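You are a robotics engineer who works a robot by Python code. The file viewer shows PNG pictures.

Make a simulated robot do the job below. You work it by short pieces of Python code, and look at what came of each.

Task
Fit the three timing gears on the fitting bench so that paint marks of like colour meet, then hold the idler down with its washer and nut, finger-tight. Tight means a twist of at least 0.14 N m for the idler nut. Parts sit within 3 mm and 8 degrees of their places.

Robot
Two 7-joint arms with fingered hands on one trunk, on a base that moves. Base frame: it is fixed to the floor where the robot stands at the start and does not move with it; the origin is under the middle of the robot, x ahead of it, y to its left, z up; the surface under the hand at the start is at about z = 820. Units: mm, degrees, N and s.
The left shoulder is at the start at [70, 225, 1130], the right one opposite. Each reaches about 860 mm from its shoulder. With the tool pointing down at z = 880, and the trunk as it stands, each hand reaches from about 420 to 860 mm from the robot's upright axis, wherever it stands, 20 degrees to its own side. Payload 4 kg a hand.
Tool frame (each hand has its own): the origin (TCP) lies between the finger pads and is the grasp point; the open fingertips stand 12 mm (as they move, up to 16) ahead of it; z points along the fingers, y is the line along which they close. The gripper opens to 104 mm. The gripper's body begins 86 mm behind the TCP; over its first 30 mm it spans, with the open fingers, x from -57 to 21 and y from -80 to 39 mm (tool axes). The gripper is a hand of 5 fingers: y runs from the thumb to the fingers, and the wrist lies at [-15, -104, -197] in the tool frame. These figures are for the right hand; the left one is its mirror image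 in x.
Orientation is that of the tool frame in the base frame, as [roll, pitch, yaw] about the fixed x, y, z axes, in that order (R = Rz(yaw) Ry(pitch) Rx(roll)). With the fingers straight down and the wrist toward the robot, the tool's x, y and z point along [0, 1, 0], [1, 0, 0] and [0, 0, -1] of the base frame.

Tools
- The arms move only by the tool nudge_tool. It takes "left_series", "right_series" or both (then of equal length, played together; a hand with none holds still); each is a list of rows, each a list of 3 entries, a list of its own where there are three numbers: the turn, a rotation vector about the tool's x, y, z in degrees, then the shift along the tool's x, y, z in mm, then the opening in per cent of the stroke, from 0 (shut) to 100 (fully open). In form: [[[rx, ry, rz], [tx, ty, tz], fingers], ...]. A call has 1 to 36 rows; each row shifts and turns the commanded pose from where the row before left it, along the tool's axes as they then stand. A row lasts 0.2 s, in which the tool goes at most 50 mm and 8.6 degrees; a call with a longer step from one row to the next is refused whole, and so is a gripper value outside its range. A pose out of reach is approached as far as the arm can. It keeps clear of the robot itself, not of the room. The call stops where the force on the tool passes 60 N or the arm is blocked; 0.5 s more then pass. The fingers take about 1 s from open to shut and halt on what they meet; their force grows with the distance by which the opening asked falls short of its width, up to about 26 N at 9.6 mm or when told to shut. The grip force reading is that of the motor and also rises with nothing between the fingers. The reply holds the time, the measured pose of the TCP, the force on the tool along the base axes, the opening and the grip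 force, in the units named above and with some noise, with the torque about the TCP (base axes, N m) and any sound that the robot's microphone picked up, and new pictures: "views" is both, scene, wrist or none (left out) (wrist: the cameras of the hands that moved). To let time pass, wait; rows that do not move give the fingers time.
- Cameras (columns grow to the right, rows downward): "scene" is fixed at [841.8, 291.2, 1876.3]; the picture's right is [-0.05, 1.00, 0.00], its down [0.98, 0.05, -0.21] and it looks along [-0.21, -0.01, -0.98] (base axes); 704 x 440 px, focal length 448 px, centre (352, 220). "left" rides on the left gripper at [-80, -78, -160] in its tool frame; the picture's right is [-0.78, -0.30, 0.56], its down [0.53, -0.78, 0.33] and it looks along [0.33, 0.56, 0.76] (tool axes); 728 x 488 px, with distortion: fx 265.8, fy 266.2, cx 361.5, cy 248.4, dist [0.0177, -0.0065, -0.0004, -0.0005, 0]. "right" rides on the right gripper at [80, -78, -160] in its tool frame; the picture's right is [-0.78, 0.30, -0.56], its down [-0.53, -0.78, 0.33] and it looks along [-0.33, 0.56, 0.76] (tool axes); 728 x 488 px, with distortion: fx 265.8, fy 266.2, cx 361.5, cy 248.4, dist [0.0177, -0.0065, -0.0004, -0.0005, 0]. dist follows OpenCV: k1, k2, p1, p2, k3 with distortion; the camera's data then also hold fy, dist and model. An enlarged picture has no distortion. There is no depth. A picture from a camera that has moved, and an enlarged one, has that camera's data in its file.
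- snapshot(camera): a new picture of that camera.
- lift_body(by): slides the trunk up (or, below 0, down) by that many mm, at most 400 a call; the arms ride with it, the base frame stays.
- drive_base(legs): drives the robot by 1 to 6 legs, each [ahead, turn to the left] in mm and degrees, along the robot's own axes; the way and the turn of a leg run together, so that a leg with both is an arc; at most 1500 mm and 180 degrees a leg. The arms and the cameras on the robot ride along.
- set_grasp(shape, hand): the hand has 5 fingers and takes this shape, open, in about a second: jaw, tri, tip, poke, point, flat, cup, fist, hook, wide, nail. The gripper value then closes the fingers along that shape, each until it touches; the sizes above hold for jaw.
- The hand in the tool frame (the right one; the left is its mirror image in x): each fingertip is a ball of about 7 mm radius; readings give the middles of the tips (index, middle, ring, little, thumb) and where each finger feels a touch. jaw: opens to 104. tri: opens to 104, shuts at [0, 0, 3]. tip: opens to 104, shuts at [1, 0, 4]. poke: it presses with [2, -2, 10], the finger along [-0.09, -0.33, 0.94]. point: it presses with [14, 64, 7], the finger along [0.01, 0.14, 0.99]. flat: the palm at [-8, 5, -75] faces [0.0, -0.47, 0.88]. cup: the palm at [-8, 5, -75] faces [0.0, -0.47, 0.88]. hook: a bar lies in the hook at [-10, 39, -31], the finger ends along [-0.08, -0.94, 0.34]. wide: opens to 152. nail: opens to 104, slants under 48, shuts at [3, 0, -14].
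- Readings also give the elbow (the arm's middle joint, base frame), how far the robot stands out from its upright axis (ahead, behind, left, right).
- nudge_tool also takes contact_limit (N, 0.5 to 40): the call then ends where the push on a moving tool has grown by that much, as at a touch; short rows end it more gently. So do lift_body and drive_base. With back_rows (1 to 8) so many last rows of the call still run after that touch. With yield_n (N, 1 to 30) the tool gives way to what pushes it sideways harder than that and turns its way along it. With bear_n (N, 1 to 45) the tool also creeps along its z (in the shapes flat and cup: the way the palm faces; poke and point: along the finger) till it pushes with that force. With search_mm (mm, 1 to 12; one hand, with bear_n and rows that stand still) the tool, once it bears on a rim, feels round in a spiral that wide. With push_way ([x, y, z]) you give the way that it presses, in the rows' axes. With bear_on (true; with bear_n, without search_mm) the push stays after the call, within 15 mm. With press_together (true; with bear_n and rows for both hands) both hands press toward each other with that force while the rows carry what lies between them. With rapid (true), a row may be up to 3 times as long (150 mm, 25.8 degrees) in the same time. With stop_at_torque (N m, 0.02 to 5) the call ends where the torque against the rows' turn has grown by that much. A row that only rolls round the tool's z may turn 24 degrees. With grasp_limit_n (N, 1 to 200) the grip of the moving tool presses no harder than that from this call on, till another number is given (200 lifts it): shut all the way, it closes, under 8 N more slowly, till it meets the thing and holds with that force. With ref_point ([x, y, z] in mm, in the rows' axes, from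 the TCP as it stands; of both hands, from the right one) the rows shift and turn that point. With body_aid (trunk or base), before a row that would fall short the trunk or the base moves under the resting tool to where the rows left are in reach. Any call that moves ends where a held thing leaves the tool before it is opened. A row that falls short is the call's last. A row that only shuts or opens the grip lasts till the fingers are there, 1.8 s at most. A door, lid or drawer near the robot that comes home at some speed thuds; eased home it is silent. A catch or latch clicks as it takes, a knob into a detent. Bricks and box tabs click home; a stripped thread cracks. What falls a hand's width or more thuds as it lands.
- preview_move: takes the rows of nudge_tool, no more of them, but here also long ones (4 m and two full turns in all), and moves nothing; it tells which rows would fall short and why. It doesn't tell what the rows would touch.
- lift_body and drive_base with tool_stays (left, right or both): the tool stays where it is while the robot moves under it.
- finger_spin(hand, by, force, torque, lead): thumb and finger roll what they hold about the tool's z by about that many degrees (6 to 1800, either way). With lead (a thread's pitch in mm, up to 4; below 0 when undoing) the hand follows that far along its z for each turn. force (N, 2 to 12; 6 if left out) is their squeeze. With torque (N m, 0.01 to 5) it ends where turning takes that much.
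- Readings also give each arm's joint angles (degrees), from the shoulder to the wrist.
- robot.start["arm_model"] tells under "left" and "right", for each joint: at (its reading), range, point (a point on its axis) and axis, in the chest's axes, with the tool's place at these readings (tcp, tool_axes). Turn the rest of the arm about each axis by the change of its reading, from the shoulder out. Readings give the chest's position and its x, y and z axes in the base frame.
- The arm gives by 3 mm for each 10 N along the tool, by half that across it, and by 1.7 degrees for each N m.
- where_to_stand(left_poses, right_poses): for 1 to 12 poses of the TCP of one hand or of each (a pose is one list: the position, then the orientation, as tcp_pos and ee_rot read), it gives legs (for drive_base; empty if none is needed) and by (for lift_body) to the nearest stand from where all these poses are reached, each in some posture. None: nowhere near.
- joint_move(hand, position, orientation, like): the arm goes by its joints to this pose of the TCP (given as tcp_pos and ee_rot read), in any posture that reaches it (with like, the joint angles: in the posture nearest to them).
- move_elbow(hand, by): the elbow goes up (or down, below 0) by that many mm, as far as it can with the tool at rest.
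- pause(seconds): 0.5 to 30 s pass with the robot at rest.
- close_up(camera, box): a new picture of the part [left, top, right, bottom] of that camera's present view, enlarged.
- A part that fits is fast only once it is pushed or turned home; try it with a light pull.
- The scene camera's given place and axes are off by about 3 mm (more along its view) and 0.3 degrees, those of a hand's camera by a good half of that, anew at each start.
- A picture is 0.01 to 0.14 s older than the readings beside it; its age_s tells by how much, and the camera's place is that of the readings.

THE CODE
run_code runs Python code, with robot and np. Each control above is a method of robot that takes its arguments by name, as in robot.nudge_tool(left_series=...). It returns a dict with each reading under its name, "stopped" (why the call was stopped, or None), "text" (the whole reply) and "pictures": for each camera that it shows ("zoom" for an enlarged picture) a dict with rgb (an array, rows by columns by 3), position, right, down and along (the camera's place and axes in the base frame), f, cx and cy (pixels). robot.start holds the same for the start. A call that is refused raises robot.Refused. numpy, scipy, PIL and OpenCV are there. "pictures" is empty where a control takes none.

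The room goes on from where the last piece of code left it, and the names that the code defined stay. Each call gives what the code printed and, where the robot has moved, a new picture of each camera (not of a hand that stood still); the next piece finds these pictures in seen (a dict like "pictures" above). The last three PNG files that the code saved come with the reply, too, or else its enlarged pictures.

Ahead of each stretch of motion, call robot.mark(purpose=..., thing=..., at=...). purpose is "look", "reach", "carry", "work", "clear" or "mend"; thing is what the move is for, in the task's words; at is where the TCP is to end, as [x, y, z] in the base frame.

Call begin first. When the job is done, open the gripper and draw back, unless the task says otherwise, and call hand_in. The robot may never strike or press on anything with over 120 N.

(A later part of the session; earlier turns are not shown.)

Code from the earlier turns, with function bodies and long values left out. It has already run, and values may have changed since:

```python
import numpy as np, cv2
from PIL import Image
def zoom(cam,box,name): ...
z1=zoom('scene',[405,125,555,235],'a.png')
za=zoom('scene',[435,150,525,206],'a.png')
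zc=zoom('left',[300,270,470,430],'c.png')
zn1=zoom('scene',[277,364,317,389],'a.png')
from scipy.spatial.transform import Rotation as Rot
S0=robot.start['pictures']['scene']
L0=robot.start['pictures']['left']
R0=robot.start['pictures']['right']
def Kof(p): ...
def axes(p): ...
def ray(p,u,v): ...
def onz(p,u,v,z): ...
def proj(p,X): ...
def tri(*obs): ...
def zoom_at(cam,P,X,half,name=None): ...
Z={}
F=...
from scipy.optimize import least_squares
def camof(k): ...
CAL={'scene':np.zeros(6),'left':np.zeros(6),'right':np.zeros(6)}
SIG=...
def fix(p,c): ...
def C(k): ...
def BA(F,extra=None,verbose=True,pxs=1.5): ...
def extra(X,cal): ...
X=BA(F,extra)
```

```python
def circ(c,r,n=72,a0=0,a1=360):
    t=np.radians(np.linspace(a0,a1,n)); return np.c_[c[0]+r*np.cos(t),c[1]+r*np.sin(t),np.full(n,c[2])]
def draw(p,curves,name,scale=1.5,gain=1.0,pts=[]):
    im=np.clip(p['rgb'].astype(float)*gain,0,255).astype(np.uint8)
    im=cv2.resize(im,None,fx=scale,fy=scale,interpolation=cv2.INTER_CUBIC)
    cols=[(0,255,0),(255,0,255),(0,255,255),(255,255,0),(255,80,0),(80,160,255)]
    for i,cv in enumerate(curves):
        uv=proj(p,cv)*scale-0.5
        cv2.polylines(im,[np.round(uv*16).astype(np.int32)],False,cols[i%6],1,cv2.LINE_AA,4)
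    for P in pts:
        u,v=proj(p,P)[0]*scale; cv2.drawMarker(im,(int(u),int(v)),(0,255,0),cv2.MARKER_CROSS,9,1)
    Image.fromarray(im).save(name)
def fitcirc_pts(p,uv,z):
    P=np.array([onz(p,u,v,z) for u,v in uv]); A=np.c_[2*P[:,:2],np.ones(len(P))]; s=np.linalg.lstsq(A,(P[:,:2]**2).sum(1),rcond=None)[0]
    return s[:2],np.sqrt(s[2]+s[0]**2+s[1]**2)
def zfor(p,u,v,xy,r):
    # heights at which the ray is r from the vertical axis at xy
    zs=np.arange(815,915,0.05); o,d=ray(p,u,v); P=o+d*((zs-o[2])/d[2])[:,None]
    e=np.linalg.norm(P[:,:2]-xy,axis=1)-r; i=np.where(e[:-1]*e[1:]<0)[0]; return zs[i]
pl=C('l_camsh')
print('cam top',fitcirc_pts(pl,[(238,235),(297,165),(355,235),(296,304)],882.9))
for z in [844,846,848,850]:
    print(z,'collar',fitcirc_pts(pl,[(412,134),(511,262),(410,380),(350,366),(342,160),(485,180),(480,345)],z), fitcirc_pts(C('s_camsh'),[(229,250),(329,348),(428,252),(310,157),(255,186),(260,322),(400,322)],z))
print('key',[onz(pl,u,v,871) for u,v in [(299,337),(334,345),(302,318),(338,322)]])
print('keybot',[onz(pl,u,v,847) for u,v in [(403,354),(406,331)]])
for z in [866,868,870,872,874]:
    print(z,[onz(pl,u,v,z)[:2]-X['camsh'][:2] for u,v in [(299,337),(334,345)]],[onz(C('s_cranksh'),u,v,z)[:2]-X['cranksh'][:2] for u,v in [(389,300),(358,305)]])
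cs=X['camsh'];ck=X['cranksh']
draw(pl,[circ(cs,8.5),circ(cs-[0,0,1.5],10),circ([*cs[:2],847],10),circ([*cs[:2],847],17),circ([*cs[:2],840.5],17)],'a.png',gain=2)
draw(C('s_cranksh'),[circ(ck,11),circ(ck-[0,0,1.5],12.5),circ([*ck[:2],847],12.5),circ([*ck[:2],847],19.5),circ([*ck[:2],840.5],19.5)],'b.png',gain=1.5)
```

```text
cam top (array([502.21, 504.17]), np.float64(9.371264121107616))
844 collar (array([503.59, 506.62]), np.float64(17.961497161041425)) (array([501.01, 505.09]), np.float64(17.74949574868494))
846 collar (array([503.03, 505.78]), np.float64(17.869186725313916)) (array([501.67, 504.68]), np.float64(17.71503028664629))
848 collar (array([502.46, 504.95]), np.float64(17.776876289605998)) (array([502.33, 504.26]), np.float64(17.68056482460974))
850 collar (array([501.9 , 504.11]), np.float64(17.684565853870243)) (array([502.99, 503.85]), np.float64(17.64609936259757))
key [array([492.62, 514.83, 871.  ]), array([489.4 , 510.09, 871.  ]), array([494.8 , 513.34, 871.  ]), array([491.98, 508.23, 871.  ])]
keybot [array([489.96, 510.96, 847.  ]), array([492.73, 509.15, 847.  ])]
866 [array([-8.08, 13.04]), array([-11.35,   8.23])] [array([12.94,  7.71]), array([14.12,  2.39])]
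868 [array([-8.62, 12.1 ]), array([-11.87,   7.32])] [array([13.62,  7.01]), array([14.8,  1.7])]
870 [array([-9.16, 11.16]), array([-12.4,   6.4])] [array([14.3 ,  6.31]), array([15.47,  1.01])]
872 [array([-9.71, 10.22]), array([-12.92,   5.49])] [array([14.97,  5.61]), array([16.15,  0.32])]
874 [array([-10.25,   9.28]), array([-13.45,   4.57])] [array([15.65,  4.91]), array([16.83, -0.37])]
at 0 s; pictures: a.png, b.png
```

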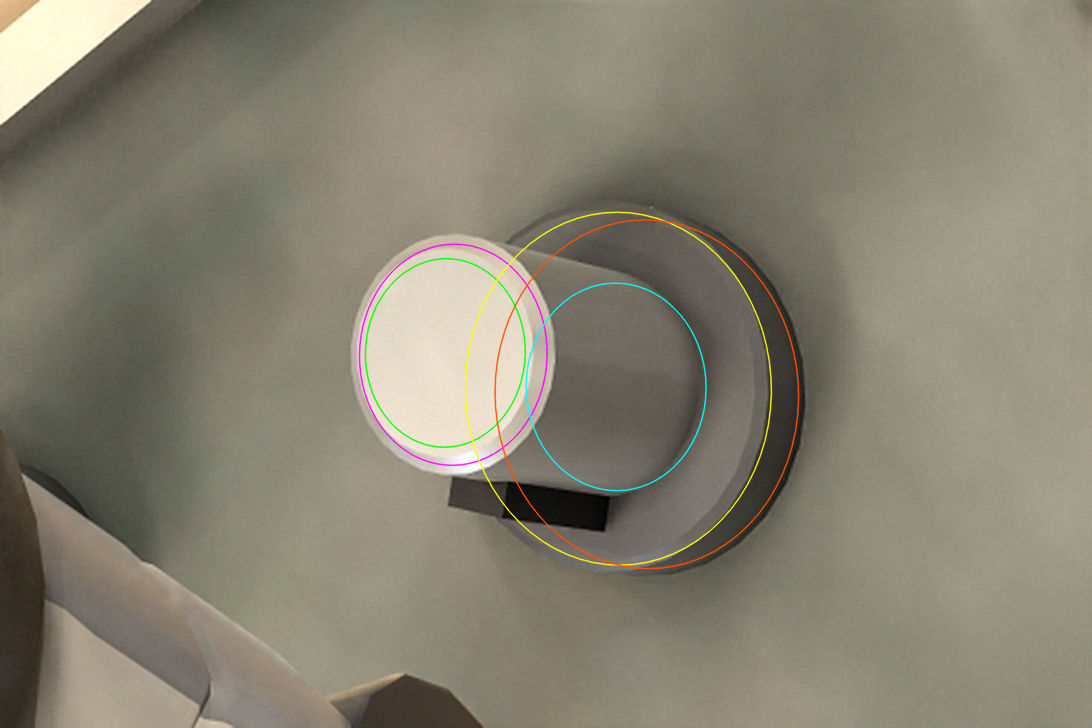

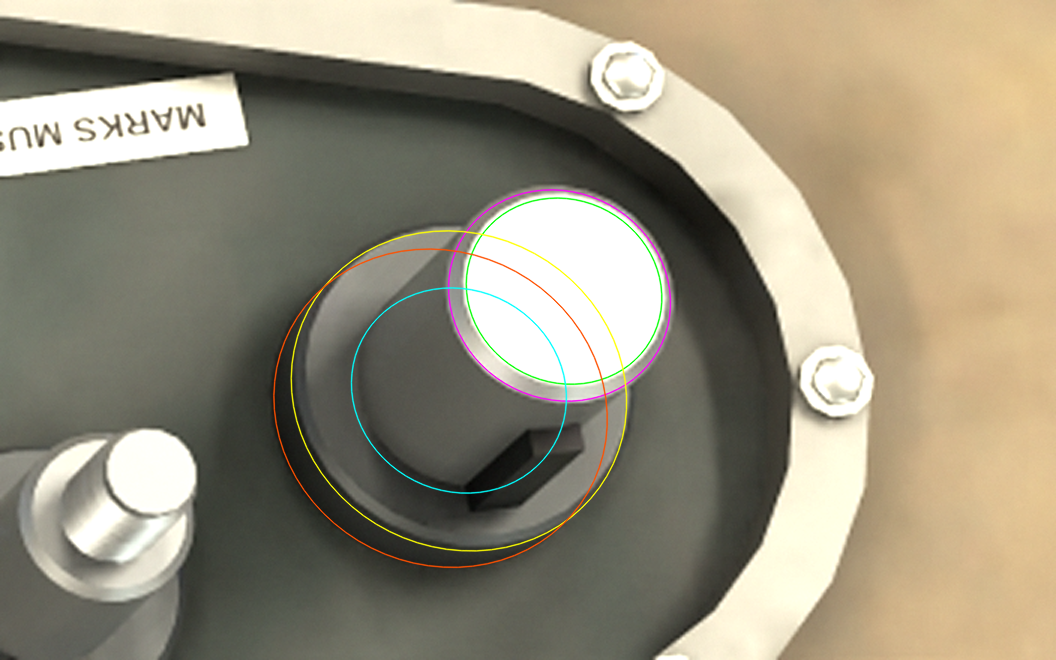

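```python
from scipy.ndimage import map_coordinates, gaussian_filter
def topview(p,c,z,half,res=0.15):
    n=int(2*half/res); g=(np.arange(n)+.5)*res-half
    # picture: up = +x, left = +y  (as the robot sees it from above)
    Yy,Xx=np.meshgrid(c[1]-g,c[0]-g)
    P=np.c_[Xx.ravel(),Yy.ravel(),np.full(n*n,z)]
    uv=(proj(p,P)-0.5).astype(np.float32)
    return cv2.remap(p['rgb'],uv[:,0].reshape(n,n),uv[:,1].reshape(n,n),cv2.INTER_LINEAR)
def edgefit(p,c,r,z,w=1.2,a0=0,a1=360,n=90,sign=0,it=3,fixr=False):
    im=gaussian_filter(p['rgb'].astype(float),(0.8,0.8,0)); c=np.array(c[:2],float)
    for _ in range(it):
        t=np.radians(np.linspace(a0,a1,n,endpoint=False)); s=np.linspace(-w,w,41)
        P=np.stack([c[0]+(r+s)[None]*np.cos(t)[:,None],c[1]+(r+s)[None]*np.sin(t)[:,None],np.full((n,41),z)],-1)
        uv=proj(p,P.reshape(-1,3))-0.5
        v=np.stack([map_coordinates(im[...,k],[uv[:,1],uv[:,0]],order=1,mode='nearest') for k in range(3)],-1).reshape(n,41,3)
        g=np.gradient(v,axis=1); m=np.linalg.norm(g,axis=2) if sign==0 else np.maximum(0,sign*g.sum(2))
        i=m.argmax(1); st=m.max(1); ok=(i>1)&(i<39)&(st>0.3*np.median(st))
        E=P[np.arange(n),i][ok][:,:2]
        f=lambda x:np.linalg.norm(E-x[:2],axis=1)-(r if fixr else x[2])
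        sol=least_squares(f,[*c,r],loss='cauchy',f_scale=0.1); c=sol.x[:2]
        if not fixr: r=sol.x[2]
        w=max(w*0.7,0.5)
    return c,round(float(r),2),round(float(np.mean(np.abs(sol.fun)<0.2)*ok.mean()),2)
G={}
for name,keys,c0,ro,ri in [('crank',['s_crank','l_crank','r_crank'],[625,240.5],20,13.2),('idler',['s_idler','l_idler','r_idler'],[570.8,74.6],16,10.2),('cam',['s_cam','r_cam'],[788.3,-5.6],18,11.2)]:
    for k in keys:
        print(name,k,edgefit(C(k),c0,ro,852,w=2),edgefit(C(k),c0,ri,852,w=2))
ims=[topview(C('s_crank'),[625,240.5],852,35),topview(C('l_crank'),[625,240.5],852,35),topview(C('s_idler'),[570.8,74.6],842,35)]
Image.fromarray(np.hstack(ims)).save('a.png')
```

```text
crank s_crank (array([623. , 241.9]), 19.81, 0.82) (array([622.98, 241.92]), 13.05, 0.91)
crank l_crank (array([622.91, 241.8 ]), 19.8, 0.77) (array([622.92, 241.79]), 13.06, 0.92)
crank r_crank (array([622.77, 241.88]), 19.82, 0.8) (array([624.26, 240.05]), 13.96, 0.19)
idler s_idler (array([571.11,  74.74]), 15.86, 0.98) (array([571.09,  74.7 ]), 9.99, 1.0)
idler l_idler (array([570.9 ,  74.86]), 15.82, 0.96) (array([570.89,  74.84]), 10.0, 1.0)
idler r_idler (array([571.01,  74.49]), 15.85, 0.82) (array([571.01,  74.52]), 10.0, 1.0)
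cam s_cam (array([788.59,  -5.54]), 17.82, 0.87) (array([788.57,  -5.58]), 11.05, 0.91)
cam r_cam (array([788.34,  -5.88]), 17.81, 0.92) (array([788.4 ,  -5.89]), 11.03, 0.87)
at 0 s; pictures: a.png
```

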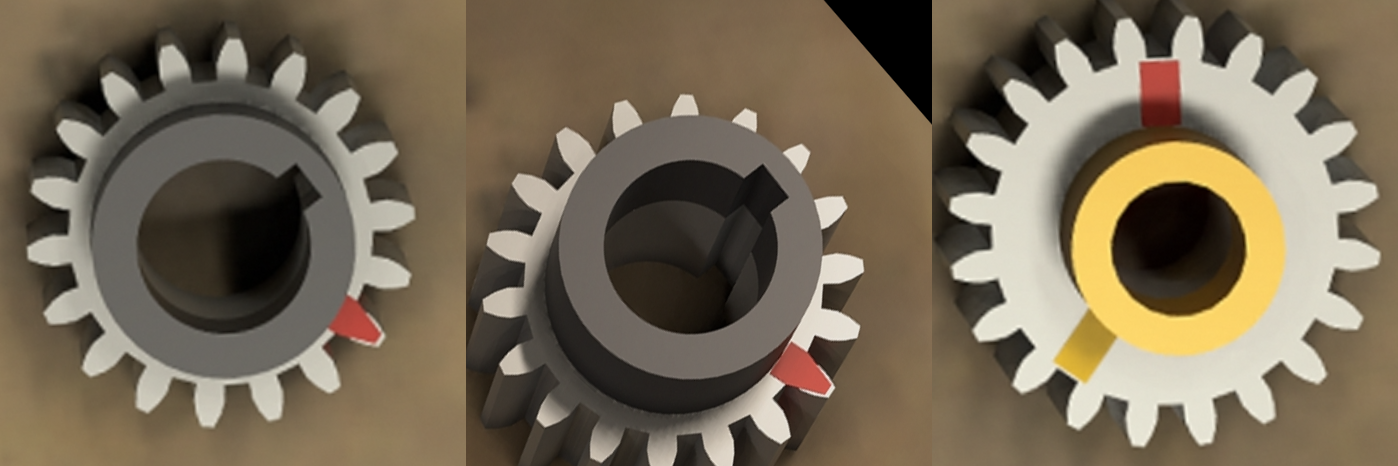

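```python
def ring(p,c,r,z,n=1440):
    t=np.arange(n)*360/n; P=np.c_[c[0]+r*np.cos(np.radians(t)),c[1]+r*np.sin(np.radians(t)),np.full(n,z)]
    uv=proj(p,P)-0.5
    return t,np.stack([map_coordinates(p['rgb'][...,k].astype(float),[uv[:,1],uv[:,0]],order=1,mode='nearest') for k in range(3)],-1)
def phase(p,c,r,z,N):
    t,v=ring(p,c,r,z); b=v[:,2]; 
    sp=np.abs(np.fft.rfft(b-b.mean())); f=(b*np.exp(1j*np.radians(N*t))).sum()
    return int(sp[10:].argmax()+10),round(np.degrees(np.angle(f))/N%(360/N),2)
def markang(p,c,r,z,col):
    t,v=ring(p,c,r,z); s=v.sum(1)+1
    m=(v[:,0]/s>0.5)&(v[:,1]/s<0.28) if col=='r' else (v[:,2]/s<0.17)&(v[:,1]/s>0.33)
    return round(np.degrees(np.angle(np.exp(1j*np.radians(t[m])).sum())),2),m.sum()/4
gc={'crank':np.array([622.95,241.85]),'idler':np.array([571.0,74.7]),'cam':np.array([788.5,-5.7])}
for k in ['s_crank','l_crank']: print(k,phase(C(k),gc['crank'],27,842,18),markang(C(k),gc['crank'],26,842,'r'))
for k in ['s_idler','l_idler','r_idler']: print(k,phase(C(k),gc['idler'],30,842,20),markang(C(k),gc['idler'],23.5,842,'r'),markang(C(k),gc['idler'],23.5,842,'y'))
for k in ['s_cam','r_cam']: print(k,phase(C(k),gc['cam'],54,842,36),markang(C(k),gc['cam'],45,842,'y'))
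ang=lambda d:np.degrees(np.arctan2(d[1],d[0]))
for g,a,b in [('crank','cr_key1','cr_key2'),('cam','cam_k1','cam_k2')]:
    m=(X[a]+X[b])[:2]/2-gc[g]; print(g,'keyway',ang(m),np.linalg.norm(m),np.linalg.norm(X[a]-X[b]))
print('camsh',edgefit(C('s_camsh'),cs,9.4,883,w=0.8),edgefit(C('l_camsh'),cs,9.4,883,w=0.8),edgefit(C('s_camsh'),cs,10.8,881.5,w=0.8),edgefit(C('l_camsh'),cs,10.8,881.5,w=0.8))
print('cranksh',edgefit(C('s_cranksh'),ck,11.4,883,w=0.8),edgefit(C('s_cranksh'),ck,12.8,881.5,w=0.8))
ps=C('s_stud')
for z in [848,849,850]: print(z,'stud collar',fitcirc_pts(ps,[(218,250),(315,344),(409,265),(300,161),(245,185),(250,320),(385,316)],z))
for z in [873,875,877,879]: print(z,'shoulder',edgefit(ps,onz(ps,360,207,z),9.8,z,w=1,a0=-120,a1=90))
for z in [888,890,892,894,896]: print(z,'top',edgefit(ps,onz(ps,389,176,z),5,z,w=1))
```

```text
s_crank (18, np.float64(15.99)) (np.float64(-124.0), np.float64(7.25))
l_crank (18, np.float64(15.98)) (np.float64(-123.75), np.float64(7.75))
s_idler (20, np.float64(10.8)) (np.float64(1.87), np.float64(13.5)) (np.float64(145.88), np.float64(13.5))
l_idler (20, np.float64(10.83)) (np.float64(1.75), np.float64(14.25)) (np.float64(-70.71), np.float64(52.25))
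r_idler (20, np.float64(10.84)) (np.float64(1.5), np.float64(14.25)) (np.float64(146.12), np.float64(14.0))
s_cam (36, np.float64(9.45)) (np.float64(-80.5), np.float64(6.75))
r_cam (36, np.float64(9.44)) (np.float64(-80.75), np.float64(6.25))
crank keyway -52.31082261203512 16.227112485158482 6.4308433182267235
cam keyway -17.277954139640823 14.312973272155926 5.468750629569544
camsh (array([502.47, 504.15]), 9.37, 0.97) (array([502.08, 504.14]), 9.37, 0.9) (array([502.46, 504.14]), 10.86, 0.92) (array([502.08, 504.14]), 10.86, 1.0)
cranksh (array([486.03, 636.17]), 11.36, 1.0) (array([486.03, 636.17]), 12.84, 0.98)
848 stud collar (array([512.77, 586.54]), np.float64(16.595235692486554))
849 stud collar (array([513.09, 586.25]), np.float64(16.57906080013868))
850 stud collar (array([513.41, 585.96]), np.float64(16.562885907781734))
873 shoulder (array([512.31, 587.35]), 9.91, 0.96)
875 shoulder (array([512.96, 586.75]), 9.89, 0.94)
877 shoulder (array([513.61, 586.16]), 9.88, 0.94)
879 shoulder (array([514.26, 585.57]), 9.86, 0.94)
888 top (array([511.66, 588.03]), 4.93, 0.97)
890 top (array([512.33, 587.43]), 4.92, 0.97)
892 top (array([513.  , 586.83]), 4.91, 0.97)
894 top (array([513.67, 586.22]), 4.9, 0.97)
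896 top (array([514.33, 585.62]), 4.89, 0.97)
at 0 s; pictures: none, as the robot has not moved
```

```python
for k in ['L0','l_crank','l_idler','l_camsh','l_case2','R0','r_cam','r_th']: print(k,Z[k]['position'],np.array(Z[k]['along'])*100)
R00=np.array([[0,1,0],[1,0,0],[0,0,-1.]]).T
def RH(h): return Rot.from_euler('z',h,degrees=True).as_matrix()@R00
def Rof(e): return Rot.from_euler('xyz',e,degrees=True).as_matrix()
def eul(R): return Rot.from_matrix(R).as_euler('xyz',degrees=True)
def hof(R): return ang(R[:,1])
last=robot.start
def pose(hand,r=None):
    r=r or last
    return np.array(r[hand+'_tcp_pos'],float),Rof(r[hand+'_ee_rot'])
def rows_from(p0,R0,way):
    rows=[];p,R=np.array(p0,float),R0
    for q,Q,f in way:
        q=np.array(q,float)
        rows.append([Rot.from_matrix(R.T@Q).as_rotvec(degrees=True).round(3).tolist(),(R.T@(q-p)).round(3).tolist(),float(f)]); p,R=q,Q
    return rows
Z['s_wash']=zoom_at('scene',S0,[601,652,820],14,'a.png')
Z['s_card']=zoom('scene',[265,230,385,350],'b.png')
Z['r_card']=zoom('right',[100,0,330,240],'c.png')
print('base',[onz(S0,u,v,z) for z in (200,300) for u,v in [(222,95),(355,95),(288,155)]])
p0,Rl=pose('left')
for name,g,t,hs,d in [('cam',[788.5,-5.7],[502.3,504.1],[-60,-80,-100],163),('crank',[623,242],[486,636],[-20,0],62.5),('idler',[571,75],[513,586],[-60,-40],116.7)]:
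    for h in hs:
        way=[([*g,930],RH(h),50),([*g,853],RH(h),50),([*g,930],RH(h),50),([*((np.array(g)+t)/2-[80,0]),950],RH(h+d/2),50),([*t,930],RH(h+d),50),([*t,876],RH(h+d),50)]
        r=robot.preview_move(left_series=rows_from(p0,Rl,way)); print(name,h,r['text'])
```

```text
L0 [ 393.3  343.2 1234.5] [ 55.64  33.39 -76.09]
l_crank [ 393.3  343.2 1234.5] [ 55.64  33.39 -76.09]
l_idler [ 393.3  343.2 1234.5] [ 55.64  33.39 -76.09]
l_camsh [ 393.3  343.2 1234.5] [ 55.64  33.39 -76.09]
l_case2 [ 393.3  343.2 1234.5] [ 55.64  33.39 -76.09]
R0 [ 545.6   27.3 1300.4] [ 55.5  -33.36 -76.2 ]
r_cam [ 545.6   27.3 1300.4] [ 55.5  -33.36 -76.2 ]
r_th [ 545.6   27.3 1300.4] [ 55.5  -33.36 -76.2 ]
base [array([  -0.92, -284.49,  200.  ]), array([-30.61, 255.48, 200.  ]), array([240.76,   5.16, 200.  ]), array([  49.35, -250.15,  300.  ]), array([ 21.44, 257.61, 300.  ]), array([276.61,  22.22, 300.  ])]
cam -60 left hand would fall short: row 1, 2, 3, 4 (row 1: the arm is stretched; short by 58.0 mm and 6.0 degrees; another posture of the arm reaches the last pose; with body_aid the robot looks for a place from which the rows are in reach)
left fingertips at the last pose, as now bent (base frame): [[495.0, 562.0, 873.0], [478.0, 559.0, 872.0], [461.0, 557.0, 876.0], [447.0, 550.0, 895.0], [515.0, 447.0, 874.0]]
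cam -80 left hand would fall short: row 1, 2, 3, 4 (row 1: the arm is stretched; short by 90.0 mm and 13.0 degrees; another posture of the arm reaches the last pose; with body_aid the robot looks for a place from which the rows are in reach)
left fingertips at the last pose, as now bent (base frame): [[515.0, 561.0, 873.0], [498.0, 564.0, 872.0], [481.0, 567.0, 876.0], [466.0, 566.0, 895.0], [495.0, 446.0, 874.0]]
cam -100 left hand would fall short: row 1, 2, 3, 4 (row 1: the arm is stretched; short by 123.0 mm and 22.0 degrees; another posture of the arm reaches the last pose; with body_aid the robot looks for a place from which the rows are in reach)
left fingertips at the last pose, as now bent (base frame): [[534.0, 553.0, 873.0], [519.0, 562.0, 872.0], [504.0, 570.0, 876.0], [489.0, 575.0, 895.0], [475.0, 452.0, 874.0]]
crank -20 every row is in reach
left fingertips at the last pose, as now bent (base frame): [[533.0, 671.0, 873.0], [522.0, 684.0, 872.0], [511.0, 697.0, 876.0], [499.0, 706.0, 895.0], [442.0, 596.0, 874.0]]
crank 0 every row is in reach
left fingertips at the last pose, as now bent (base frame): [[518.0, 685.0, 873.0], [503.0, 694.0, 872.0], [489.0, 702.0, 876.0], [474.0, 707.0, 895.0], [458.0, 584.0, 874.0]]
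idler -60 every row is in reach
left fingertips at the last pose, as now bent (base frame): [[550.0, 631.0, 873.0], [536.0, 642.0, 872.0], [522.0, 652.0, 876.0], [508.0, 658.0, 895.0], [480.0, 537.0, 874.0]]
idler -40 every row is in reach
left fingertips at the last pose, as now bent (base frame): [[532.0, 641.0, 873.0], [516.0, 646.0, 872.0], [499.0, 651.0, 876.0], [484.0, 652.0, 895.0], [499.0, 529.0, 874.0]]
at 0 s; pictures: scene, a.png, b.png, c.png
```

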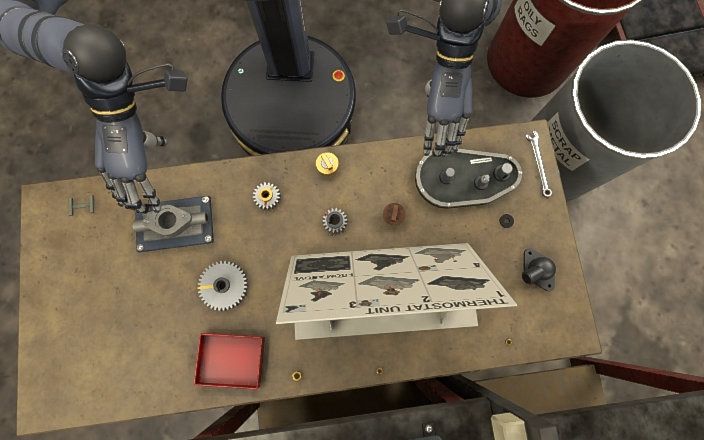

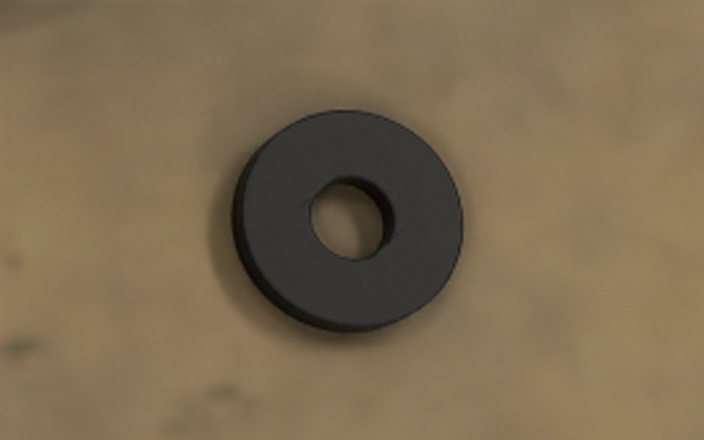

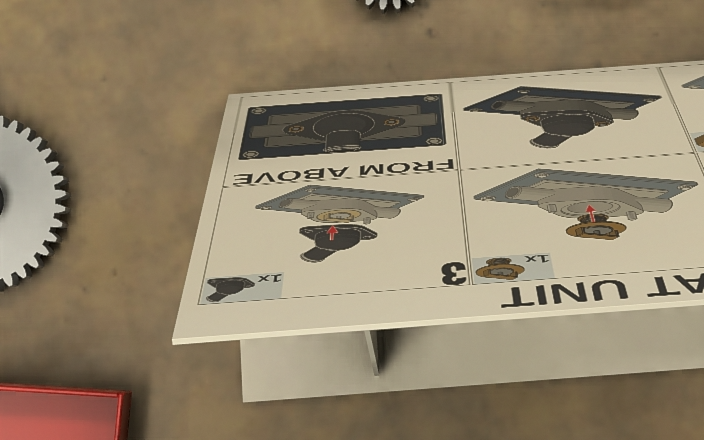

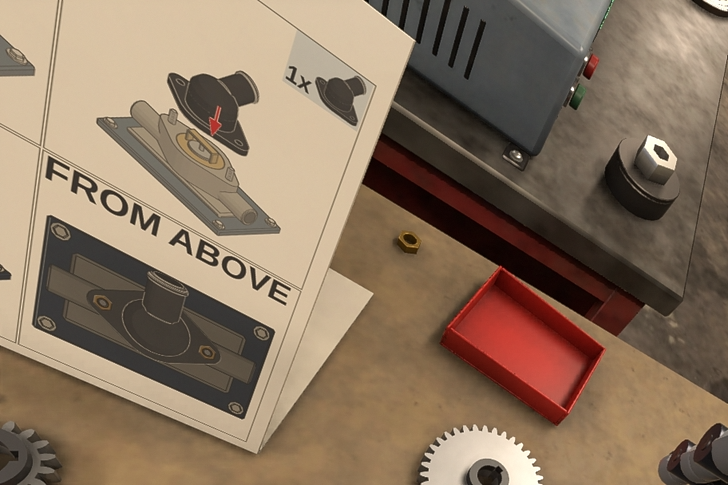

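```python
Z['r_nut']=zoom('right',[222,111,252,131],'a.png'); Z['s_nut']=zn1
print('card TR',tri((C('s_card'),172,339),(C('r_card'),415,41)))
print('card BR',tri((C('s_card'),228,95),(C('r_card'),257,452)))
print('foot',tri((C('s_card'),243,402),(C('r_card'),373,294)))
print('card TL',tri((C('S0'),517,306),(C('L0'),220,153)))
print('edge',[onz(C('S0'),u,v,826) for u,v in [(22,185),(545,120),(600,353),(17,433)]])
print('washer',[edgefit(C('s_wash'),onz(C('s_wash'),352,217,z),r,z,w=1.0,a0=a0,a1=a1) for z in (830,) for r,a0,a1 in [(17,90,200),(6.5,-90,20),(17,0,360)]])
AM=robot.start['arm_model']
def fk(hand,q,links=False):
    m=AM[hand]; R=np.eye(3); t=np.zeros(3); pts=[];axs=[]
    for i in range(7):
        a=np.array(m['axis'][i]);a=a/np.linalg.norm(a);p=np.array(m['point'][i])
        pts.append(R@p+t);axs.append(R@a)
        Ri=Rot.from_rotvec(a*np.radians(q[i]-m['at'][i])).as_matrix()
        t=R@(p-Ri@p)+t; R=R@Ri
    P=R@np.array(m['tcp'])+t; Q=R@np.array(m['tool_axes']).T
    return (P,Q,np.array(pts),np.array(axs)) if links else (P,Q)
def ik(hand,P,Q,q0,n=60):
    m=AM[hand]; rg=np.array(m['range']); lo,hi=rg[:,0]+2,rg[:,1]-2; mid=rg.mean(1); q=np.array(q0,float)
    for it in range(n):
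        p,R,pts,axs=fk(hand,q,True)
        e=np.r_[P-p,200*Rot.from_matrix(Q@R.T).as_rotvec()]
        if np.linalg.norm(e)<0.3 and it>8: break
        J=np.vstack([np.cross(axs,p-pts).T,200*axs.T])
        w=np.clip(np.minimum(q-lo,hi-q)/15,0.05,1)
        Jw=J*w; Ji=w[:,None]*(Jw.T@np.linalg.inv(Jw@Jw.T+25*np.eye(6)))
        s=(q-mid)/(rg[:,1]-mid); dq=Ji@e+(np.eye(7)-Ji@J)@(-0.08*s**5)*(it<n-15)
        dq=np.degrees(dq); dq*=min(1,15/np.abs(dq).max()); q=np.clip(q+dq,lo,hi)
    return q,np.linalg.norm(e)
def tochest(P,Q,st):
    Rb=Rot.from_euler('z',st[2],degrees=True).as_matrix(); return Rb.T@(np.array(P,float)-[st[0],st[1],1129+st[3]]),Rb.T@Q
def chain(hand,way,st,q0=None,step=60):
    q=np.array(AM[hand]['at'] if q0 is None else q0,float); out=[]
    p,R=fk(hand,q); rg=np.array(AM[hand]['range'])
    for P,Q in way:
        P,Q=tochest(P,Q,st); rv=Rot.from_matrix(Q@R.T).as_rotvec(); n=int(max(np.linalg.norm(P-p)/step,np.degrees(np.linalg.norm(rv))/20,1))+1; worst=0
        for i in range(1,n+1):
            q,e=ik(hand,p+(P-p)*i/n,Rot.from_rotvec(rv*i/n).as_matrix()@R,q,n=30); worst=max(worst,e)
        p,R=P,Q; out.append((round(worst,1),q.round(0),np.minimum(q-rg[:,0],rg[:,1]-q).min().round(0)))
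    return out
for st in [(130,75,30,0),(150,30,11,0),(160,0,0,0)]:
    print('stand',st)
    for h in (-40,-60,-80):
        o=chain('left',[([788,-6,853],RH(h)),([600,250,950],RH(h+80)),([502,504,876],RH(h+163))],st); print(' L cam',h,o[0],o[2])
    for h in (30,50,70):
        o=chain('right',[([983,175,845],RH(h)),([700,50,1000],RH(h)),([513,586,900],RH(70))],st); print(' R nut',h,o[0],o[2])
```

```text
card TR (array([ 858.91,  163.49, 1088.71]), [0.59, 0.59])
card BR (array([711.49, 145.  , 834.17]), [0.11, 0.11])
foot (array([899.78, 169.02, 828.29]), [0.2, 0.2])
card TL (array([ 808.92,  576.85, 1087.37]), [0.2, 0.2])
edge [array([ 572.91, -523.28,  826.  ]), array([333.28, 753.43, 826.  ]), array([892.55, 856.53, 826.  ]), array([1127.4 , -418.19,  826.  ])]
washer [(array([599.54, 651.54]), 16.8, 1.0), (array([599.67, 651.49]), 6.16, 0.94), (array([599.51, 651.62]), 16.77, 0.88)]
stand (130, 75, 30, 0)
 L cam -40 (np.float64(210.2), array([  81.,  -21., -100.,   30.,   90.,  -42.,   -2.]), np.float64(2.0)) (np.float64(0.0), array([ 104.,   20., -120.,   90.,   90., -100.,  157.]), np.float64(15.0))
 L cam -60 (np.float64(217.1), array([ 81., -21., -97.,  24., 108., -45., -36.]), np.float64(2.0)) (np.float64(0.0), array([ 101.,   27., -114.,   99.,   75., -100.,  144.]), np.float64(15.0))
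 L cam -80 (np.float64(230.3), array([ 78., -21., -82.,  20., 102., -55., -61.]), np.float64(2.0)) (np.float64(0.0), array([  94.,   34., -105.,  107.,   60.,  -99.,  127.]), np.float64(16.0))
 R nut 30 (np.float64(10.9), array([  85.,   27., -103.,   31.,  -85.,   41., -170.]), np.float64(2.0)) (np.float64(0.2), array([  87.,  -18.,  -92.,   49., -111.,   55., -146.]), np.float64(5.0))
 R nut 50 (np.float64(98.4), array([  88.,   37., -108.,   43.,  -83.,   34., -170.]), np.float64(2.0)) (np.float64(0.2), array([  87.,  -18.,  -92.,   49., -111.,   55., -146.]), np.float64(5.0))
 R nut 70 (np.float64(179.0), array([  80.,   46.,  -87.,   51.,  -97.,   38., -170.]), np.float64(2.0)) (np.float64(10.9), array([  87.,  -18.,  -92.,   49., -111.,   55., -146.]), np.float64(5.0))
stand (150, 30, 11, 0)
 L cam -40 (np.float64(0.0), array([ 71.,  -4., -71.,  58.,  59., -59.,   7.]), np.float64(19.0)) (np.float64(0.0), array([ 112.,   57., -128.,  110.,   82., -103.,  161.]), np.float64(11.0))
 L cam -60 (np.float64(0.0), array([ 71.,  -7., -66.,  47.,  74., -61., -26.]), np.float64(16.0)) (np.float64(0.0), array([ 107.,   64., -121.,  118.,   68., -103.,  145.]), np.float64(12.0))
 L cam -80 (np.float64(0.2), array([ 78., -16., -68.,  23.,  94., -68., -61.]), np.float64(7.0)) (np.float64(0.0), array([  83.,   73.,  -93.,  124.,   52., -104.,  122.]), np.float64(11.0))
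 R nut 30 (np.float64(52.0), array([  80.,   -8.,  -90.,   10.,  -99.,   37., -170.]), np.float64(2.0)) (np.float64(296.8), array([  82.,  -21.,  -88.,   39., -117.,   53., -149.]), np.float64(2.0))
 R nut 50 (np.float64(103.7), array([  84.,    1., -106.,   23.,  -84.,   30., -170.]), np.float64(2.0)) (np.float64(307.1), array([  86.,  -21.,  -97.,   38., -110.,   51., -144.]), np.float64(2.0))
 R nut 70 (np.float64(171.2), array([  81.,    9.,  -89.,   32., -100.,   32., -170.]), np.float64(2.0)) (np.float64(299.8), array([  88.,  -21., -102.,   39., -104.,   48., -145.]), np.float64(2.0))
stand (160, 0, 0, 0)
 L cam -40 (np.float64(0.0), array([ 63.,  17., -62.,  80.,  52., -66.,  14.]), np.float64(40.0)) (np.float64(0.2), array([ 125.,   83., -138.,  117.,   72., -110.,  154.]), np.float64(5.0))
 L cam -60 (np.float64(0.0), array([ 64.,  16., -59.,  72.,  68., -66., -15.]), np.float64(39.0)) (np.float64(0.3), array([  85.,   90.,  -96.,  124.,   58., -108.,  135.]), np.float64(7.0))
 L cam -80 (np.float64(0.0), array([ 66.,  12., -57.,  60.,  81., -72., -44.]), np.float64(35.0)) (np.float64(0.2), array([ 46.,  98., -61., 130.,  52., -93., 121.]), np.float64(14.0))
 R nut 30 (np.float64(88.6), array([  79.,  -21.,  -99.,    4.,  -93.,   29., -170.]), np.float64(2.0)) (np.float64(441.1), array([  80.,  -21.,  -87.,   43., -124.,   57., -142.]), np.float64(2.0))
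 R nut 50 (np.float64(118.2), array([  83.,  -16., -110.,   18.,  -83.,   25., -170.]), np.float64(2.0)) (np.float64(432.9), array([  87.,  -21., -103.,   44., -108.,   48., -140.]), np.float64(2.0))
 R nut 70 (np.float64(180.4), array([  85.,   -9., -107.,   26.,  -87.,   22., -170.]), np.float64(2.0)) (np.float64(440.0), array([  80.,  -21.,  -87.,   43., -123.,   56., -142.]), np.float64(2.0))
at 0 s; pictures: a.png
```

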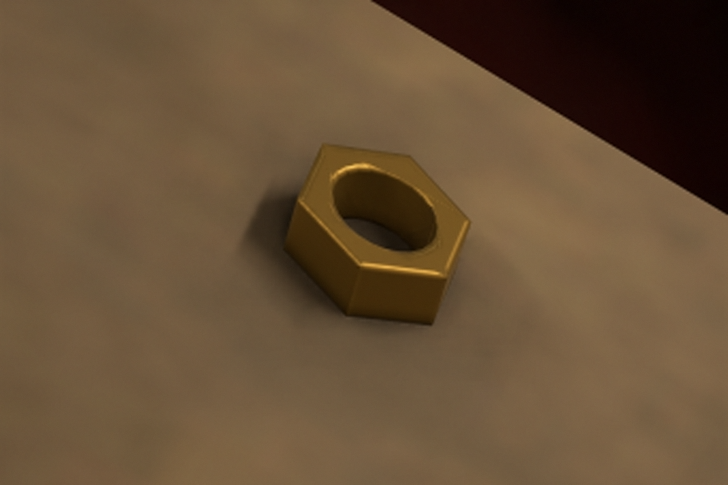

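```python
for nm,a,b in [('c1',(277,189),(467,221)),('c2',(292,267),(411,156)),('c3',(362,291),(323,146)),('c4',(422,238),(300,198)),('c5',(407,160),(360,264)),('c6',(338,136),(446,275))]:
    print(nm,tri((C('s_nut'),*a),(C('r_nut'),*b)))
print('hole',tri((C('s_nut'),351,213),(C('r_nut'),384,209)))
def eq(way,st):
    Rb=Rot.from_euler('z',st[2],degrees=True).as_matrix()
    return [(Rb.T@(np.array(P,float)-[st[0],st[1],st[3]]),Rb.T@Q,f) for P,Q,f in way]
def job(g,t,h,d,via):
    return [([*g,950],RH(h),50),([*g,853],RH(h),50),([*g,940],RH(h),50),([*via,950],RH(h+d/2),50),([*t,930],RH(h+d),50),([*t,876],RH(h+d),50),([*t,940],RH(h+d),50)]
for st in [(150,13,10,0),(130,10,8,0),(160,0,0,0),(150,7,5,0)]:
    for h in (-60,-70,-80):
        way=job([788.5,-5.7],[502.3,504.1],h,163,[590,200])
        r=robot.preview_move(left_series=rows_from(p0,Rl,eq(way,st))); print(st,h,r['text'].split('\n')[0][:200])
    way=job([623,242],[486,636],-10,62.5,[550,440])+job([571,75],[513,586],-55,116.7,[540,330])+[([600,651,940],RH(45),50),([600,651,836],RH(45),50)]
    r=robot.preview_move(left_series=rows_from(p0,Rl,eq(way,st))); print(st,'rest',r['text'].split('\n')[0][:200])
```

```text
c1 (array([973.31, 169.46, 846.28]), [1.05, 1.05])
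c2 (array([981.32, 176.12, 844.24]), [3.52, 3.52])
c3 (array([984.57, 186.12, 833.41]), [5.1, 5.1])
c4 (array([980.38, 189.6 , 824.56]), [1.23, 1.23])
c5 (array([972.32, 182.59, 826.79]), [3.69, 3.69])
c6 (array([968.94, 172.64, 837.83]), [5.13, 5.13])
hole (array([976.82, 179.52, 835.57]), [0.06, 0.06])
(150, 13, 10, 0) -60 left hand would fall short: row 1, 3, 4, 5 (row 1: the arm would meet the other arm; short by 29.0 mm and 3.0 degrees; another posture of the arm reaches the last pose; with body_aid the robot looks f
(150, 13, 10, 0) -70 every row is in reach
(150, 13, 10, 0) -80 left hand would fall short: row 1, 3 (row 1: the arm would meet the other arm; short by 9.0 mm and 1.0 degrees; another posture of the arm reaches the last pose; with body_aid the robot looks for a pl
(150, 13, 10, 0) rest every row is in reach
(130, 10, 8, 0) -60 every row is in reach
(130, 10, 8, 0) -70 every row is in reach
(130, 10, 8, 0) -80 left hand would fall short: row 1, 3 (row 1: the arm would meet the other arm; short by 12.0 mm and 2.0 degrees; another posture of the arm reaches the last pose; with body_aid the robot looks for a p
(130, 10, 8, 0) rest every row is in reach
(160, 0, 0, 0) -60 every row is in reach
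(160, 0, 0, 0) -70 every row is in reach
(160, 0, 0, 0) -80 left hand would fall short: row 5 (row 5: joint 4 at its end (1 is at the shoulder); short by 211.0 mm and 54.0 degrees; another posture of the arm reaches the last pose; with body_aid the robot looks
(160, 0, 0, 0) rest left hand would fall short: row 11 (row 11: joint 4 at its end (1 is at the shoulder); short by 111.0 mm and 25.0 degrees; another posture of the arm reaches the last pose; with body_aid the robot loo
(150, 7, 5, 0) -60 every row is in reach
(150, 7, 5, 0) -70 every row is in reach
(150, 7, 5, 0) -80 every row is in reach
(150, 7, 5, 0) rest every row is in reach
at 0 s; pictures: scene
```

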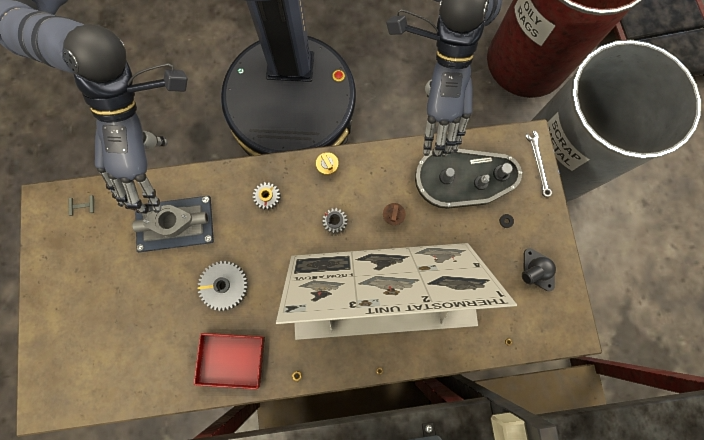

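```python
ql=np.array(AM['left']['at'])
best=[]
for s5 in (1,-1):
  for s6 in (1,-1):
    q0=np.array([60,50,-40,90,70*s5,90*s6,0.])
    q,e=ik('right',*tochest([390,-520,1100],RH(-5),(0,0,0,0)),q0,n=120); print(s5,s6,q.round(0),round(e,1))
    if e<1: best.append(q)
for q in best:
  for hd in (45,52):
    st=(140,9,hd,0)
    o=chain('right',[([977,179,1000],RH(55)),([977,179,838],RH(55)),([800,0,1000],RH(55)),([620,250,1000],RH(60)),([513,586,900],RH(65))],st,q0=q)
    print(hd,[ (a,b.tolist(),c) for a,b,c in (o[1],o[3],o[4])])
```

```text
1 1 [ 21. 142. -36. 109. -35.  37. 165.] 0.2
1 -1 [ 51. 114. -34. 109. 104. -67.  10.] 0.0
-1 1 [  99.  101.  -65.  109.  -89.   86. -167.] 0.3
-1 -1 [ 111.   -2.   76.  109.  -78. -105.  -99.] 0.2
45 [(np.float64(107.7), [-64.0, 145.0, 8.0, 50.0, 17.0, 27.0, 122.0], np.float64(2.0)), (np.float64(78.7), [-23.0, 145.0, 8.0, 122.0, -14.0, 1.0, 170.0], np.float64(2.0)), (np.float64(351.0), [-64.0, 145.0, 64.0, 88.0, 65.0, -45.0, 79.0], np.float64(2.0))]
52 [(np.float64(57.1), [-64.0, 142.0, -5.0, 53.0, 35.0, 28.0, 110.0], np.float64(2.0)), (np.float64(48.6), [-24.0, 136.0, 22.0, 127.0, 81.0, -36.0, 67.0], np.float64(11.0)), (np.float64(282.9), [-64.0, 145.0, 61.0, 86.0, 67.0, -45.0, 77.0], np.float64(2.0))]
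45 [(np.float64(0.0), [63.0, 39.0, -36.0, 39.0, 64.0, -60.0, -26.0], np.float64(37.0)), (np.float64(0.0), [67.0, 47.0, -49.0, 121.0, 60.0, -94.0, 45.0], np.float64(21.0)), (np.float64(0.0), [80.0, -10.0, -76.0, 48.0, 50.0, -65.0, 40.0], np.float64(13.0))]
52 [(np.float64(0.0), [53.0, 51.0, -29.0, 49.0, 66.0, -61.0, -22.0], np.float64(47.0)), (np.float64(0.0), [-29.0, 129.0, 31.0, 127.0, 79.0, -45.0, 65.0], np.float64(17.0)), (np.float64(282.9), [-64.0, 145.0, 61.0, 86.0, 67.0, -45.0, 77.0], np.float64(2.0))]
45 [(np.float64(69.6), [82.0, 55.0, -94.0, 55.0, -94.0, 39.0, -170.0], np.float64(2.0)), (np.float64(0.0), [90.0, 55.0, -77.0, 121.0, -112.0, 78.0, -128.0], np.float64(23.0)), (np.float64(0.0), [90.0, -9.0, -97.0, 48.0, -111.0, 56.0, -134.0], np.float64(14.0))]
52 [(np.float64(56.4), [82.0, 65.0, -96.0, 61.0, -92.0, 38.0, -170.0], np.float64(2.0)), (np.float64(0.3), [84.0, 65.0, -69.0, 127.0, -112.0, 82.0, -127.0], np.float64(17.0)), (np.float64(0.0), [90.0, 3.0, -96.0, 60.0, -116.0, 60.0, -127.0], np.float64(26.0))]
45 [(np.float64(0.0), [82.0, 8.0, 96.0, 39.0, -55.0, -64.0, -68.0], np.float64(31.0)), (np.float64(122.3), [151.0, -21.0, 145.0, 123.0, -80.0, -47.0, -95.0], np.float64(2.0)), (np.float64(448.7), [130.0, -21.0, 145.0, 94.0, -79.0, -30.0, -61.0], np.float64(2.0))]
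52 [(np.float64(0.0), [83.0, 12.0, 99.0, 49.0, -54.0, -67.0, -76.0], np.float64(35.0)), (np.float64(67.5), [152.0, -21.0, 145.0, 127.0, -80.0, -44.0, -98.0], np.float64(2.0)), (np.float64(339.2), [124.0, -21.0, 145.0, 84.0, -92.0, -28.0, -49.0], np.float64(2.0))]
at 0 s; pictures: none, as the robot has not moved
```

```python
def show(r,hand='left'):
    global last
    last=r
    p,R=pose(hand,r)
    print('t',r.get('clock'),'stopped:',r['stopped'],'| pos',p,'h %.2f'%hof(R),'tilt',np.degrees(R[:2,2]).round(2),'| F',r[hand+'_contact_force'],'T',r[hand+'_ft_torque'],'| w',r[hand+'_width'],'gf',r[hand+'_gripper_force'])
    print('   tips',r[hand+'_fingertips'],'q',r[hand+'_joint angles'])
    t=r['text'].split('\n'); print('   ',[l for l in t if not l.startswith(('left_','right_','chest','trunk','stands','clock')) or 'touch' in l])
q,e=ik('right',*tochest([400,-510,1090],RH(0),(0,0,0,0)),[42,66,0,112,70,-103,20],n=30); print(q,e)
robot.mark(purpose='clear',thing='right hand out of the way of the large timing gear',at=[400,-510,1090])
r=robot.joint_move(hand='right',position=[400,-510,1090],orientation=[180,0,90],like=q.round(1).tolist()); show(r,'right')
if r['stopped'] is None:
    robot.mark(purpose='reach',thing='large timing gear',at=[558,487,1073])
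    r=robot.drive_base(legs=[[140,7]]); show(r); print(r['text'])
```

```text
[   3.19   74.82   43.03  108.37   80.46 -101.66    7.9 ] 0.03864351647751005
t 5.7 stopped: None | pos [ 400.5 -510.4 1089. ] h 0.00 tilt [-0.1  0.2] | F [1.0, -0.4, 0.1] T [0.02, 0.02, -0.02] | w 103.7 gf 0.0
   tips [[6.7, 57.4, 3.3], [-11.2, 58.4, 3.3], [-27.4, 59.7, -0.4], [-43.1, 56.9, -18.4], [0.0, -58.6, 1.9]] q [-2.4, 75.8, 47.0, 108.4, 81.8, -99.7, 8.1]
    ['robot x, y, heading: [2.4, 0.9, -0.2]']
t 7.6 stopped: None | pos [ 558.4  486.2 1073.8] h 6.90 tilt [0.09 0.11] | F [0.3, -0.7, -0.3] T [0.04, -0.04, 0.0] | w 103.5 gf 0.1
   tips [[-6.1, 58.3, 2.9], [11.3, 58.9, 4.4], [28.0, 60.1, 1.0], [42.9, 57.2, -19.4], [0.5, -58.7, 1.6]] q [41.7, 66.6, -0.1, 111.7, 69.7, -102.8, 20.4]
    ['robot x, y, heading: [141.3, 10.4, 6.7]']
clock: 7.6
left_tcp_pos: [558.4, 486.2, 1073.8]
left_ee_rot: [179.9, -0.1, 96.9]
left_contact_force: [0.3, -0.7, -0.3]
left_ft_torque: [0.04, -0.04, 0.0]
left_width: 103.5
left_gripper_force: 0.1
left_shape: jaw
left_fingertips: [[-6.1, 58.3, 2.9], [11.3, 58.9, 4.4], [28.0, 60.1, 1.0], [42.9, 57.2, -19.4], [0.5, -58.7, 1.6]]
left_joint angles: [41.7, 66.6, -0.1, 111.7, 69.7, -102.8, 20.4]
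left_elbow: [249.9, 555.2, 1044.8]
right_tcp_pos: [598.3, -449.7, 1090.5]
right_ee_rot: [-180.0, -0.1, 96.8]
right_contact_force: [0.3, -0.6, -0.3]
right_ft_torque: [-0.01, 0.01, -0.03]
right_width: 103.7
right_gripper_force: 0.0
right_shape: jaw
right_fingertips: [[6.7, 57.4, 3.3], [-11.2, 58.4, 3.3], [-27.4, 59.7, -0.4], [-43.1, 56.9, -18.4], [0.0, -58.6, 1.9]]
right_joint angles: [-2.3, 76.0, 46.8, 108.3, 81.8, -99.6, 8.2]
right_elbow: [290.8, -526.3, 1062.1]
trunk travel left (down, up): [-626.0, 314.0]
robot x, y, heading: [141.3, 10.4, 6.7]
stands out: [547.0, 270.0, 603.0, 610.0]
chest position: [141.8, 8.3, 1131.5]
chest axes: [[0.9928, 0.12, 0.0008], [-0.12, 0.9928, 0.0002], [-0.0008, -0.0003, 1.0]]
at 8 s; pictures: scene, right, left
```

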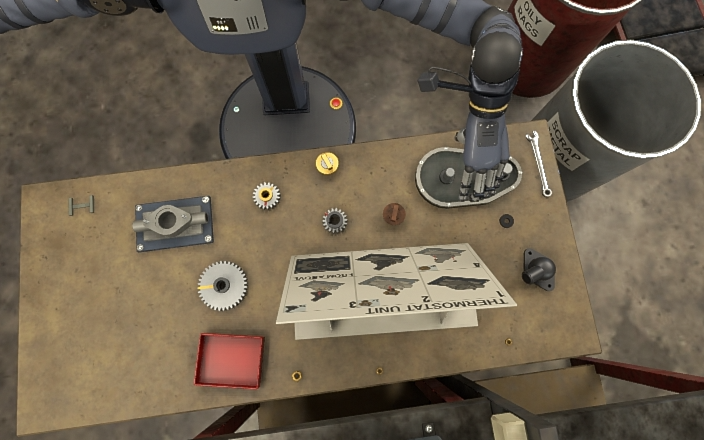

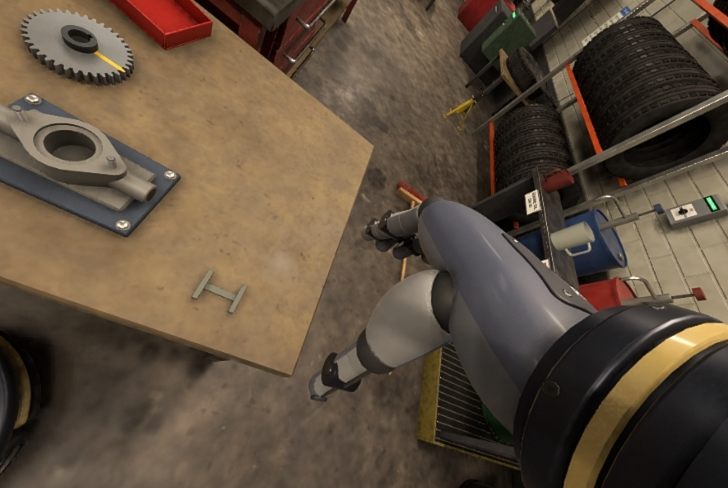

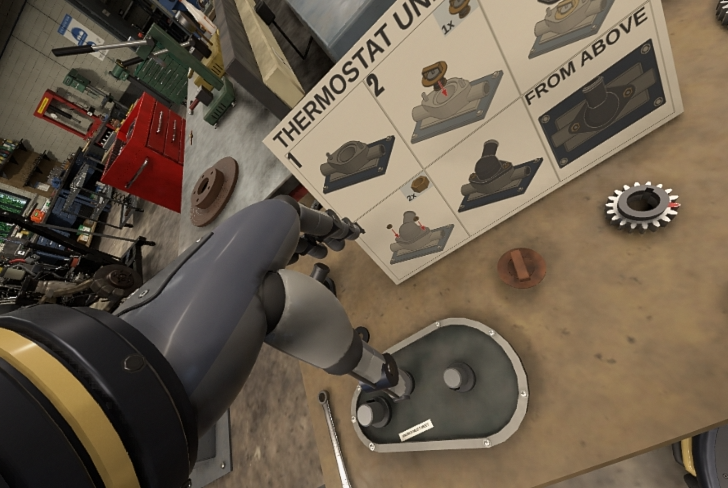

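```python
Z['L1']=seen['left']; Z['R1']=seen['right']
print(Z['L1']['position'],Z['R1']['position'])
Z['l1_camsh']=zoom_at('left',Z['L1'],[502,504,865],28)
Z['l1_cranksh']=zoom_at('left',Z['L1'],[486,636,865],28)
Z['l1_crank']=zoom_at('left',Z['L1'],[623,242,845],36)
Z['r1_cam']=zoom_at('right',Z['R1'],[788,-6,845],42)
print(Z['l1_camsh']['position'])
print(edgefit(C('l1_camsh'),cs,9.37,883,w=1.4),edgefit(C('l1_cranksh'),ck,11.36,883,w=1.4),edgefit(C('l1_crank'),gc['crank'],13.05,852,w=2),edgefit(C('r1_cam'),gc['cam'],11.05,852,w=2))
draw(C('l1_camsh'),[circ(cs,9.37),circ([*cs[:2],849.5],17.7)],'a.png',scale=1,gain=1.5)
draw(C('l1_cranksh'),[circ(ck,11.36),circ([*ck[:2],849.5],19.7)],'b.png',scale=1,gain=1.5)
draw(C('l1_crank'),[circ([*gc['crank'],852],13.05),circ([*gc['crank'],852],19.8)],'c.png',scale=1)
```

```text
[ 489.1  396.3 1234.3] [ 512.8 -381.3 1250.4]
[ 489.1  396.3 1234.3]
(array([502.18, 504.37]), 10.31, 0.57) (array([485.84, 637.31]), 11.35, 0.88) (array([622.92, 243.97]), 13.01, 0.92) (array([787.28,  -7.38]), 11.03, 0.23)
at 8 s; pictures: a.png, b.png, c.png
```

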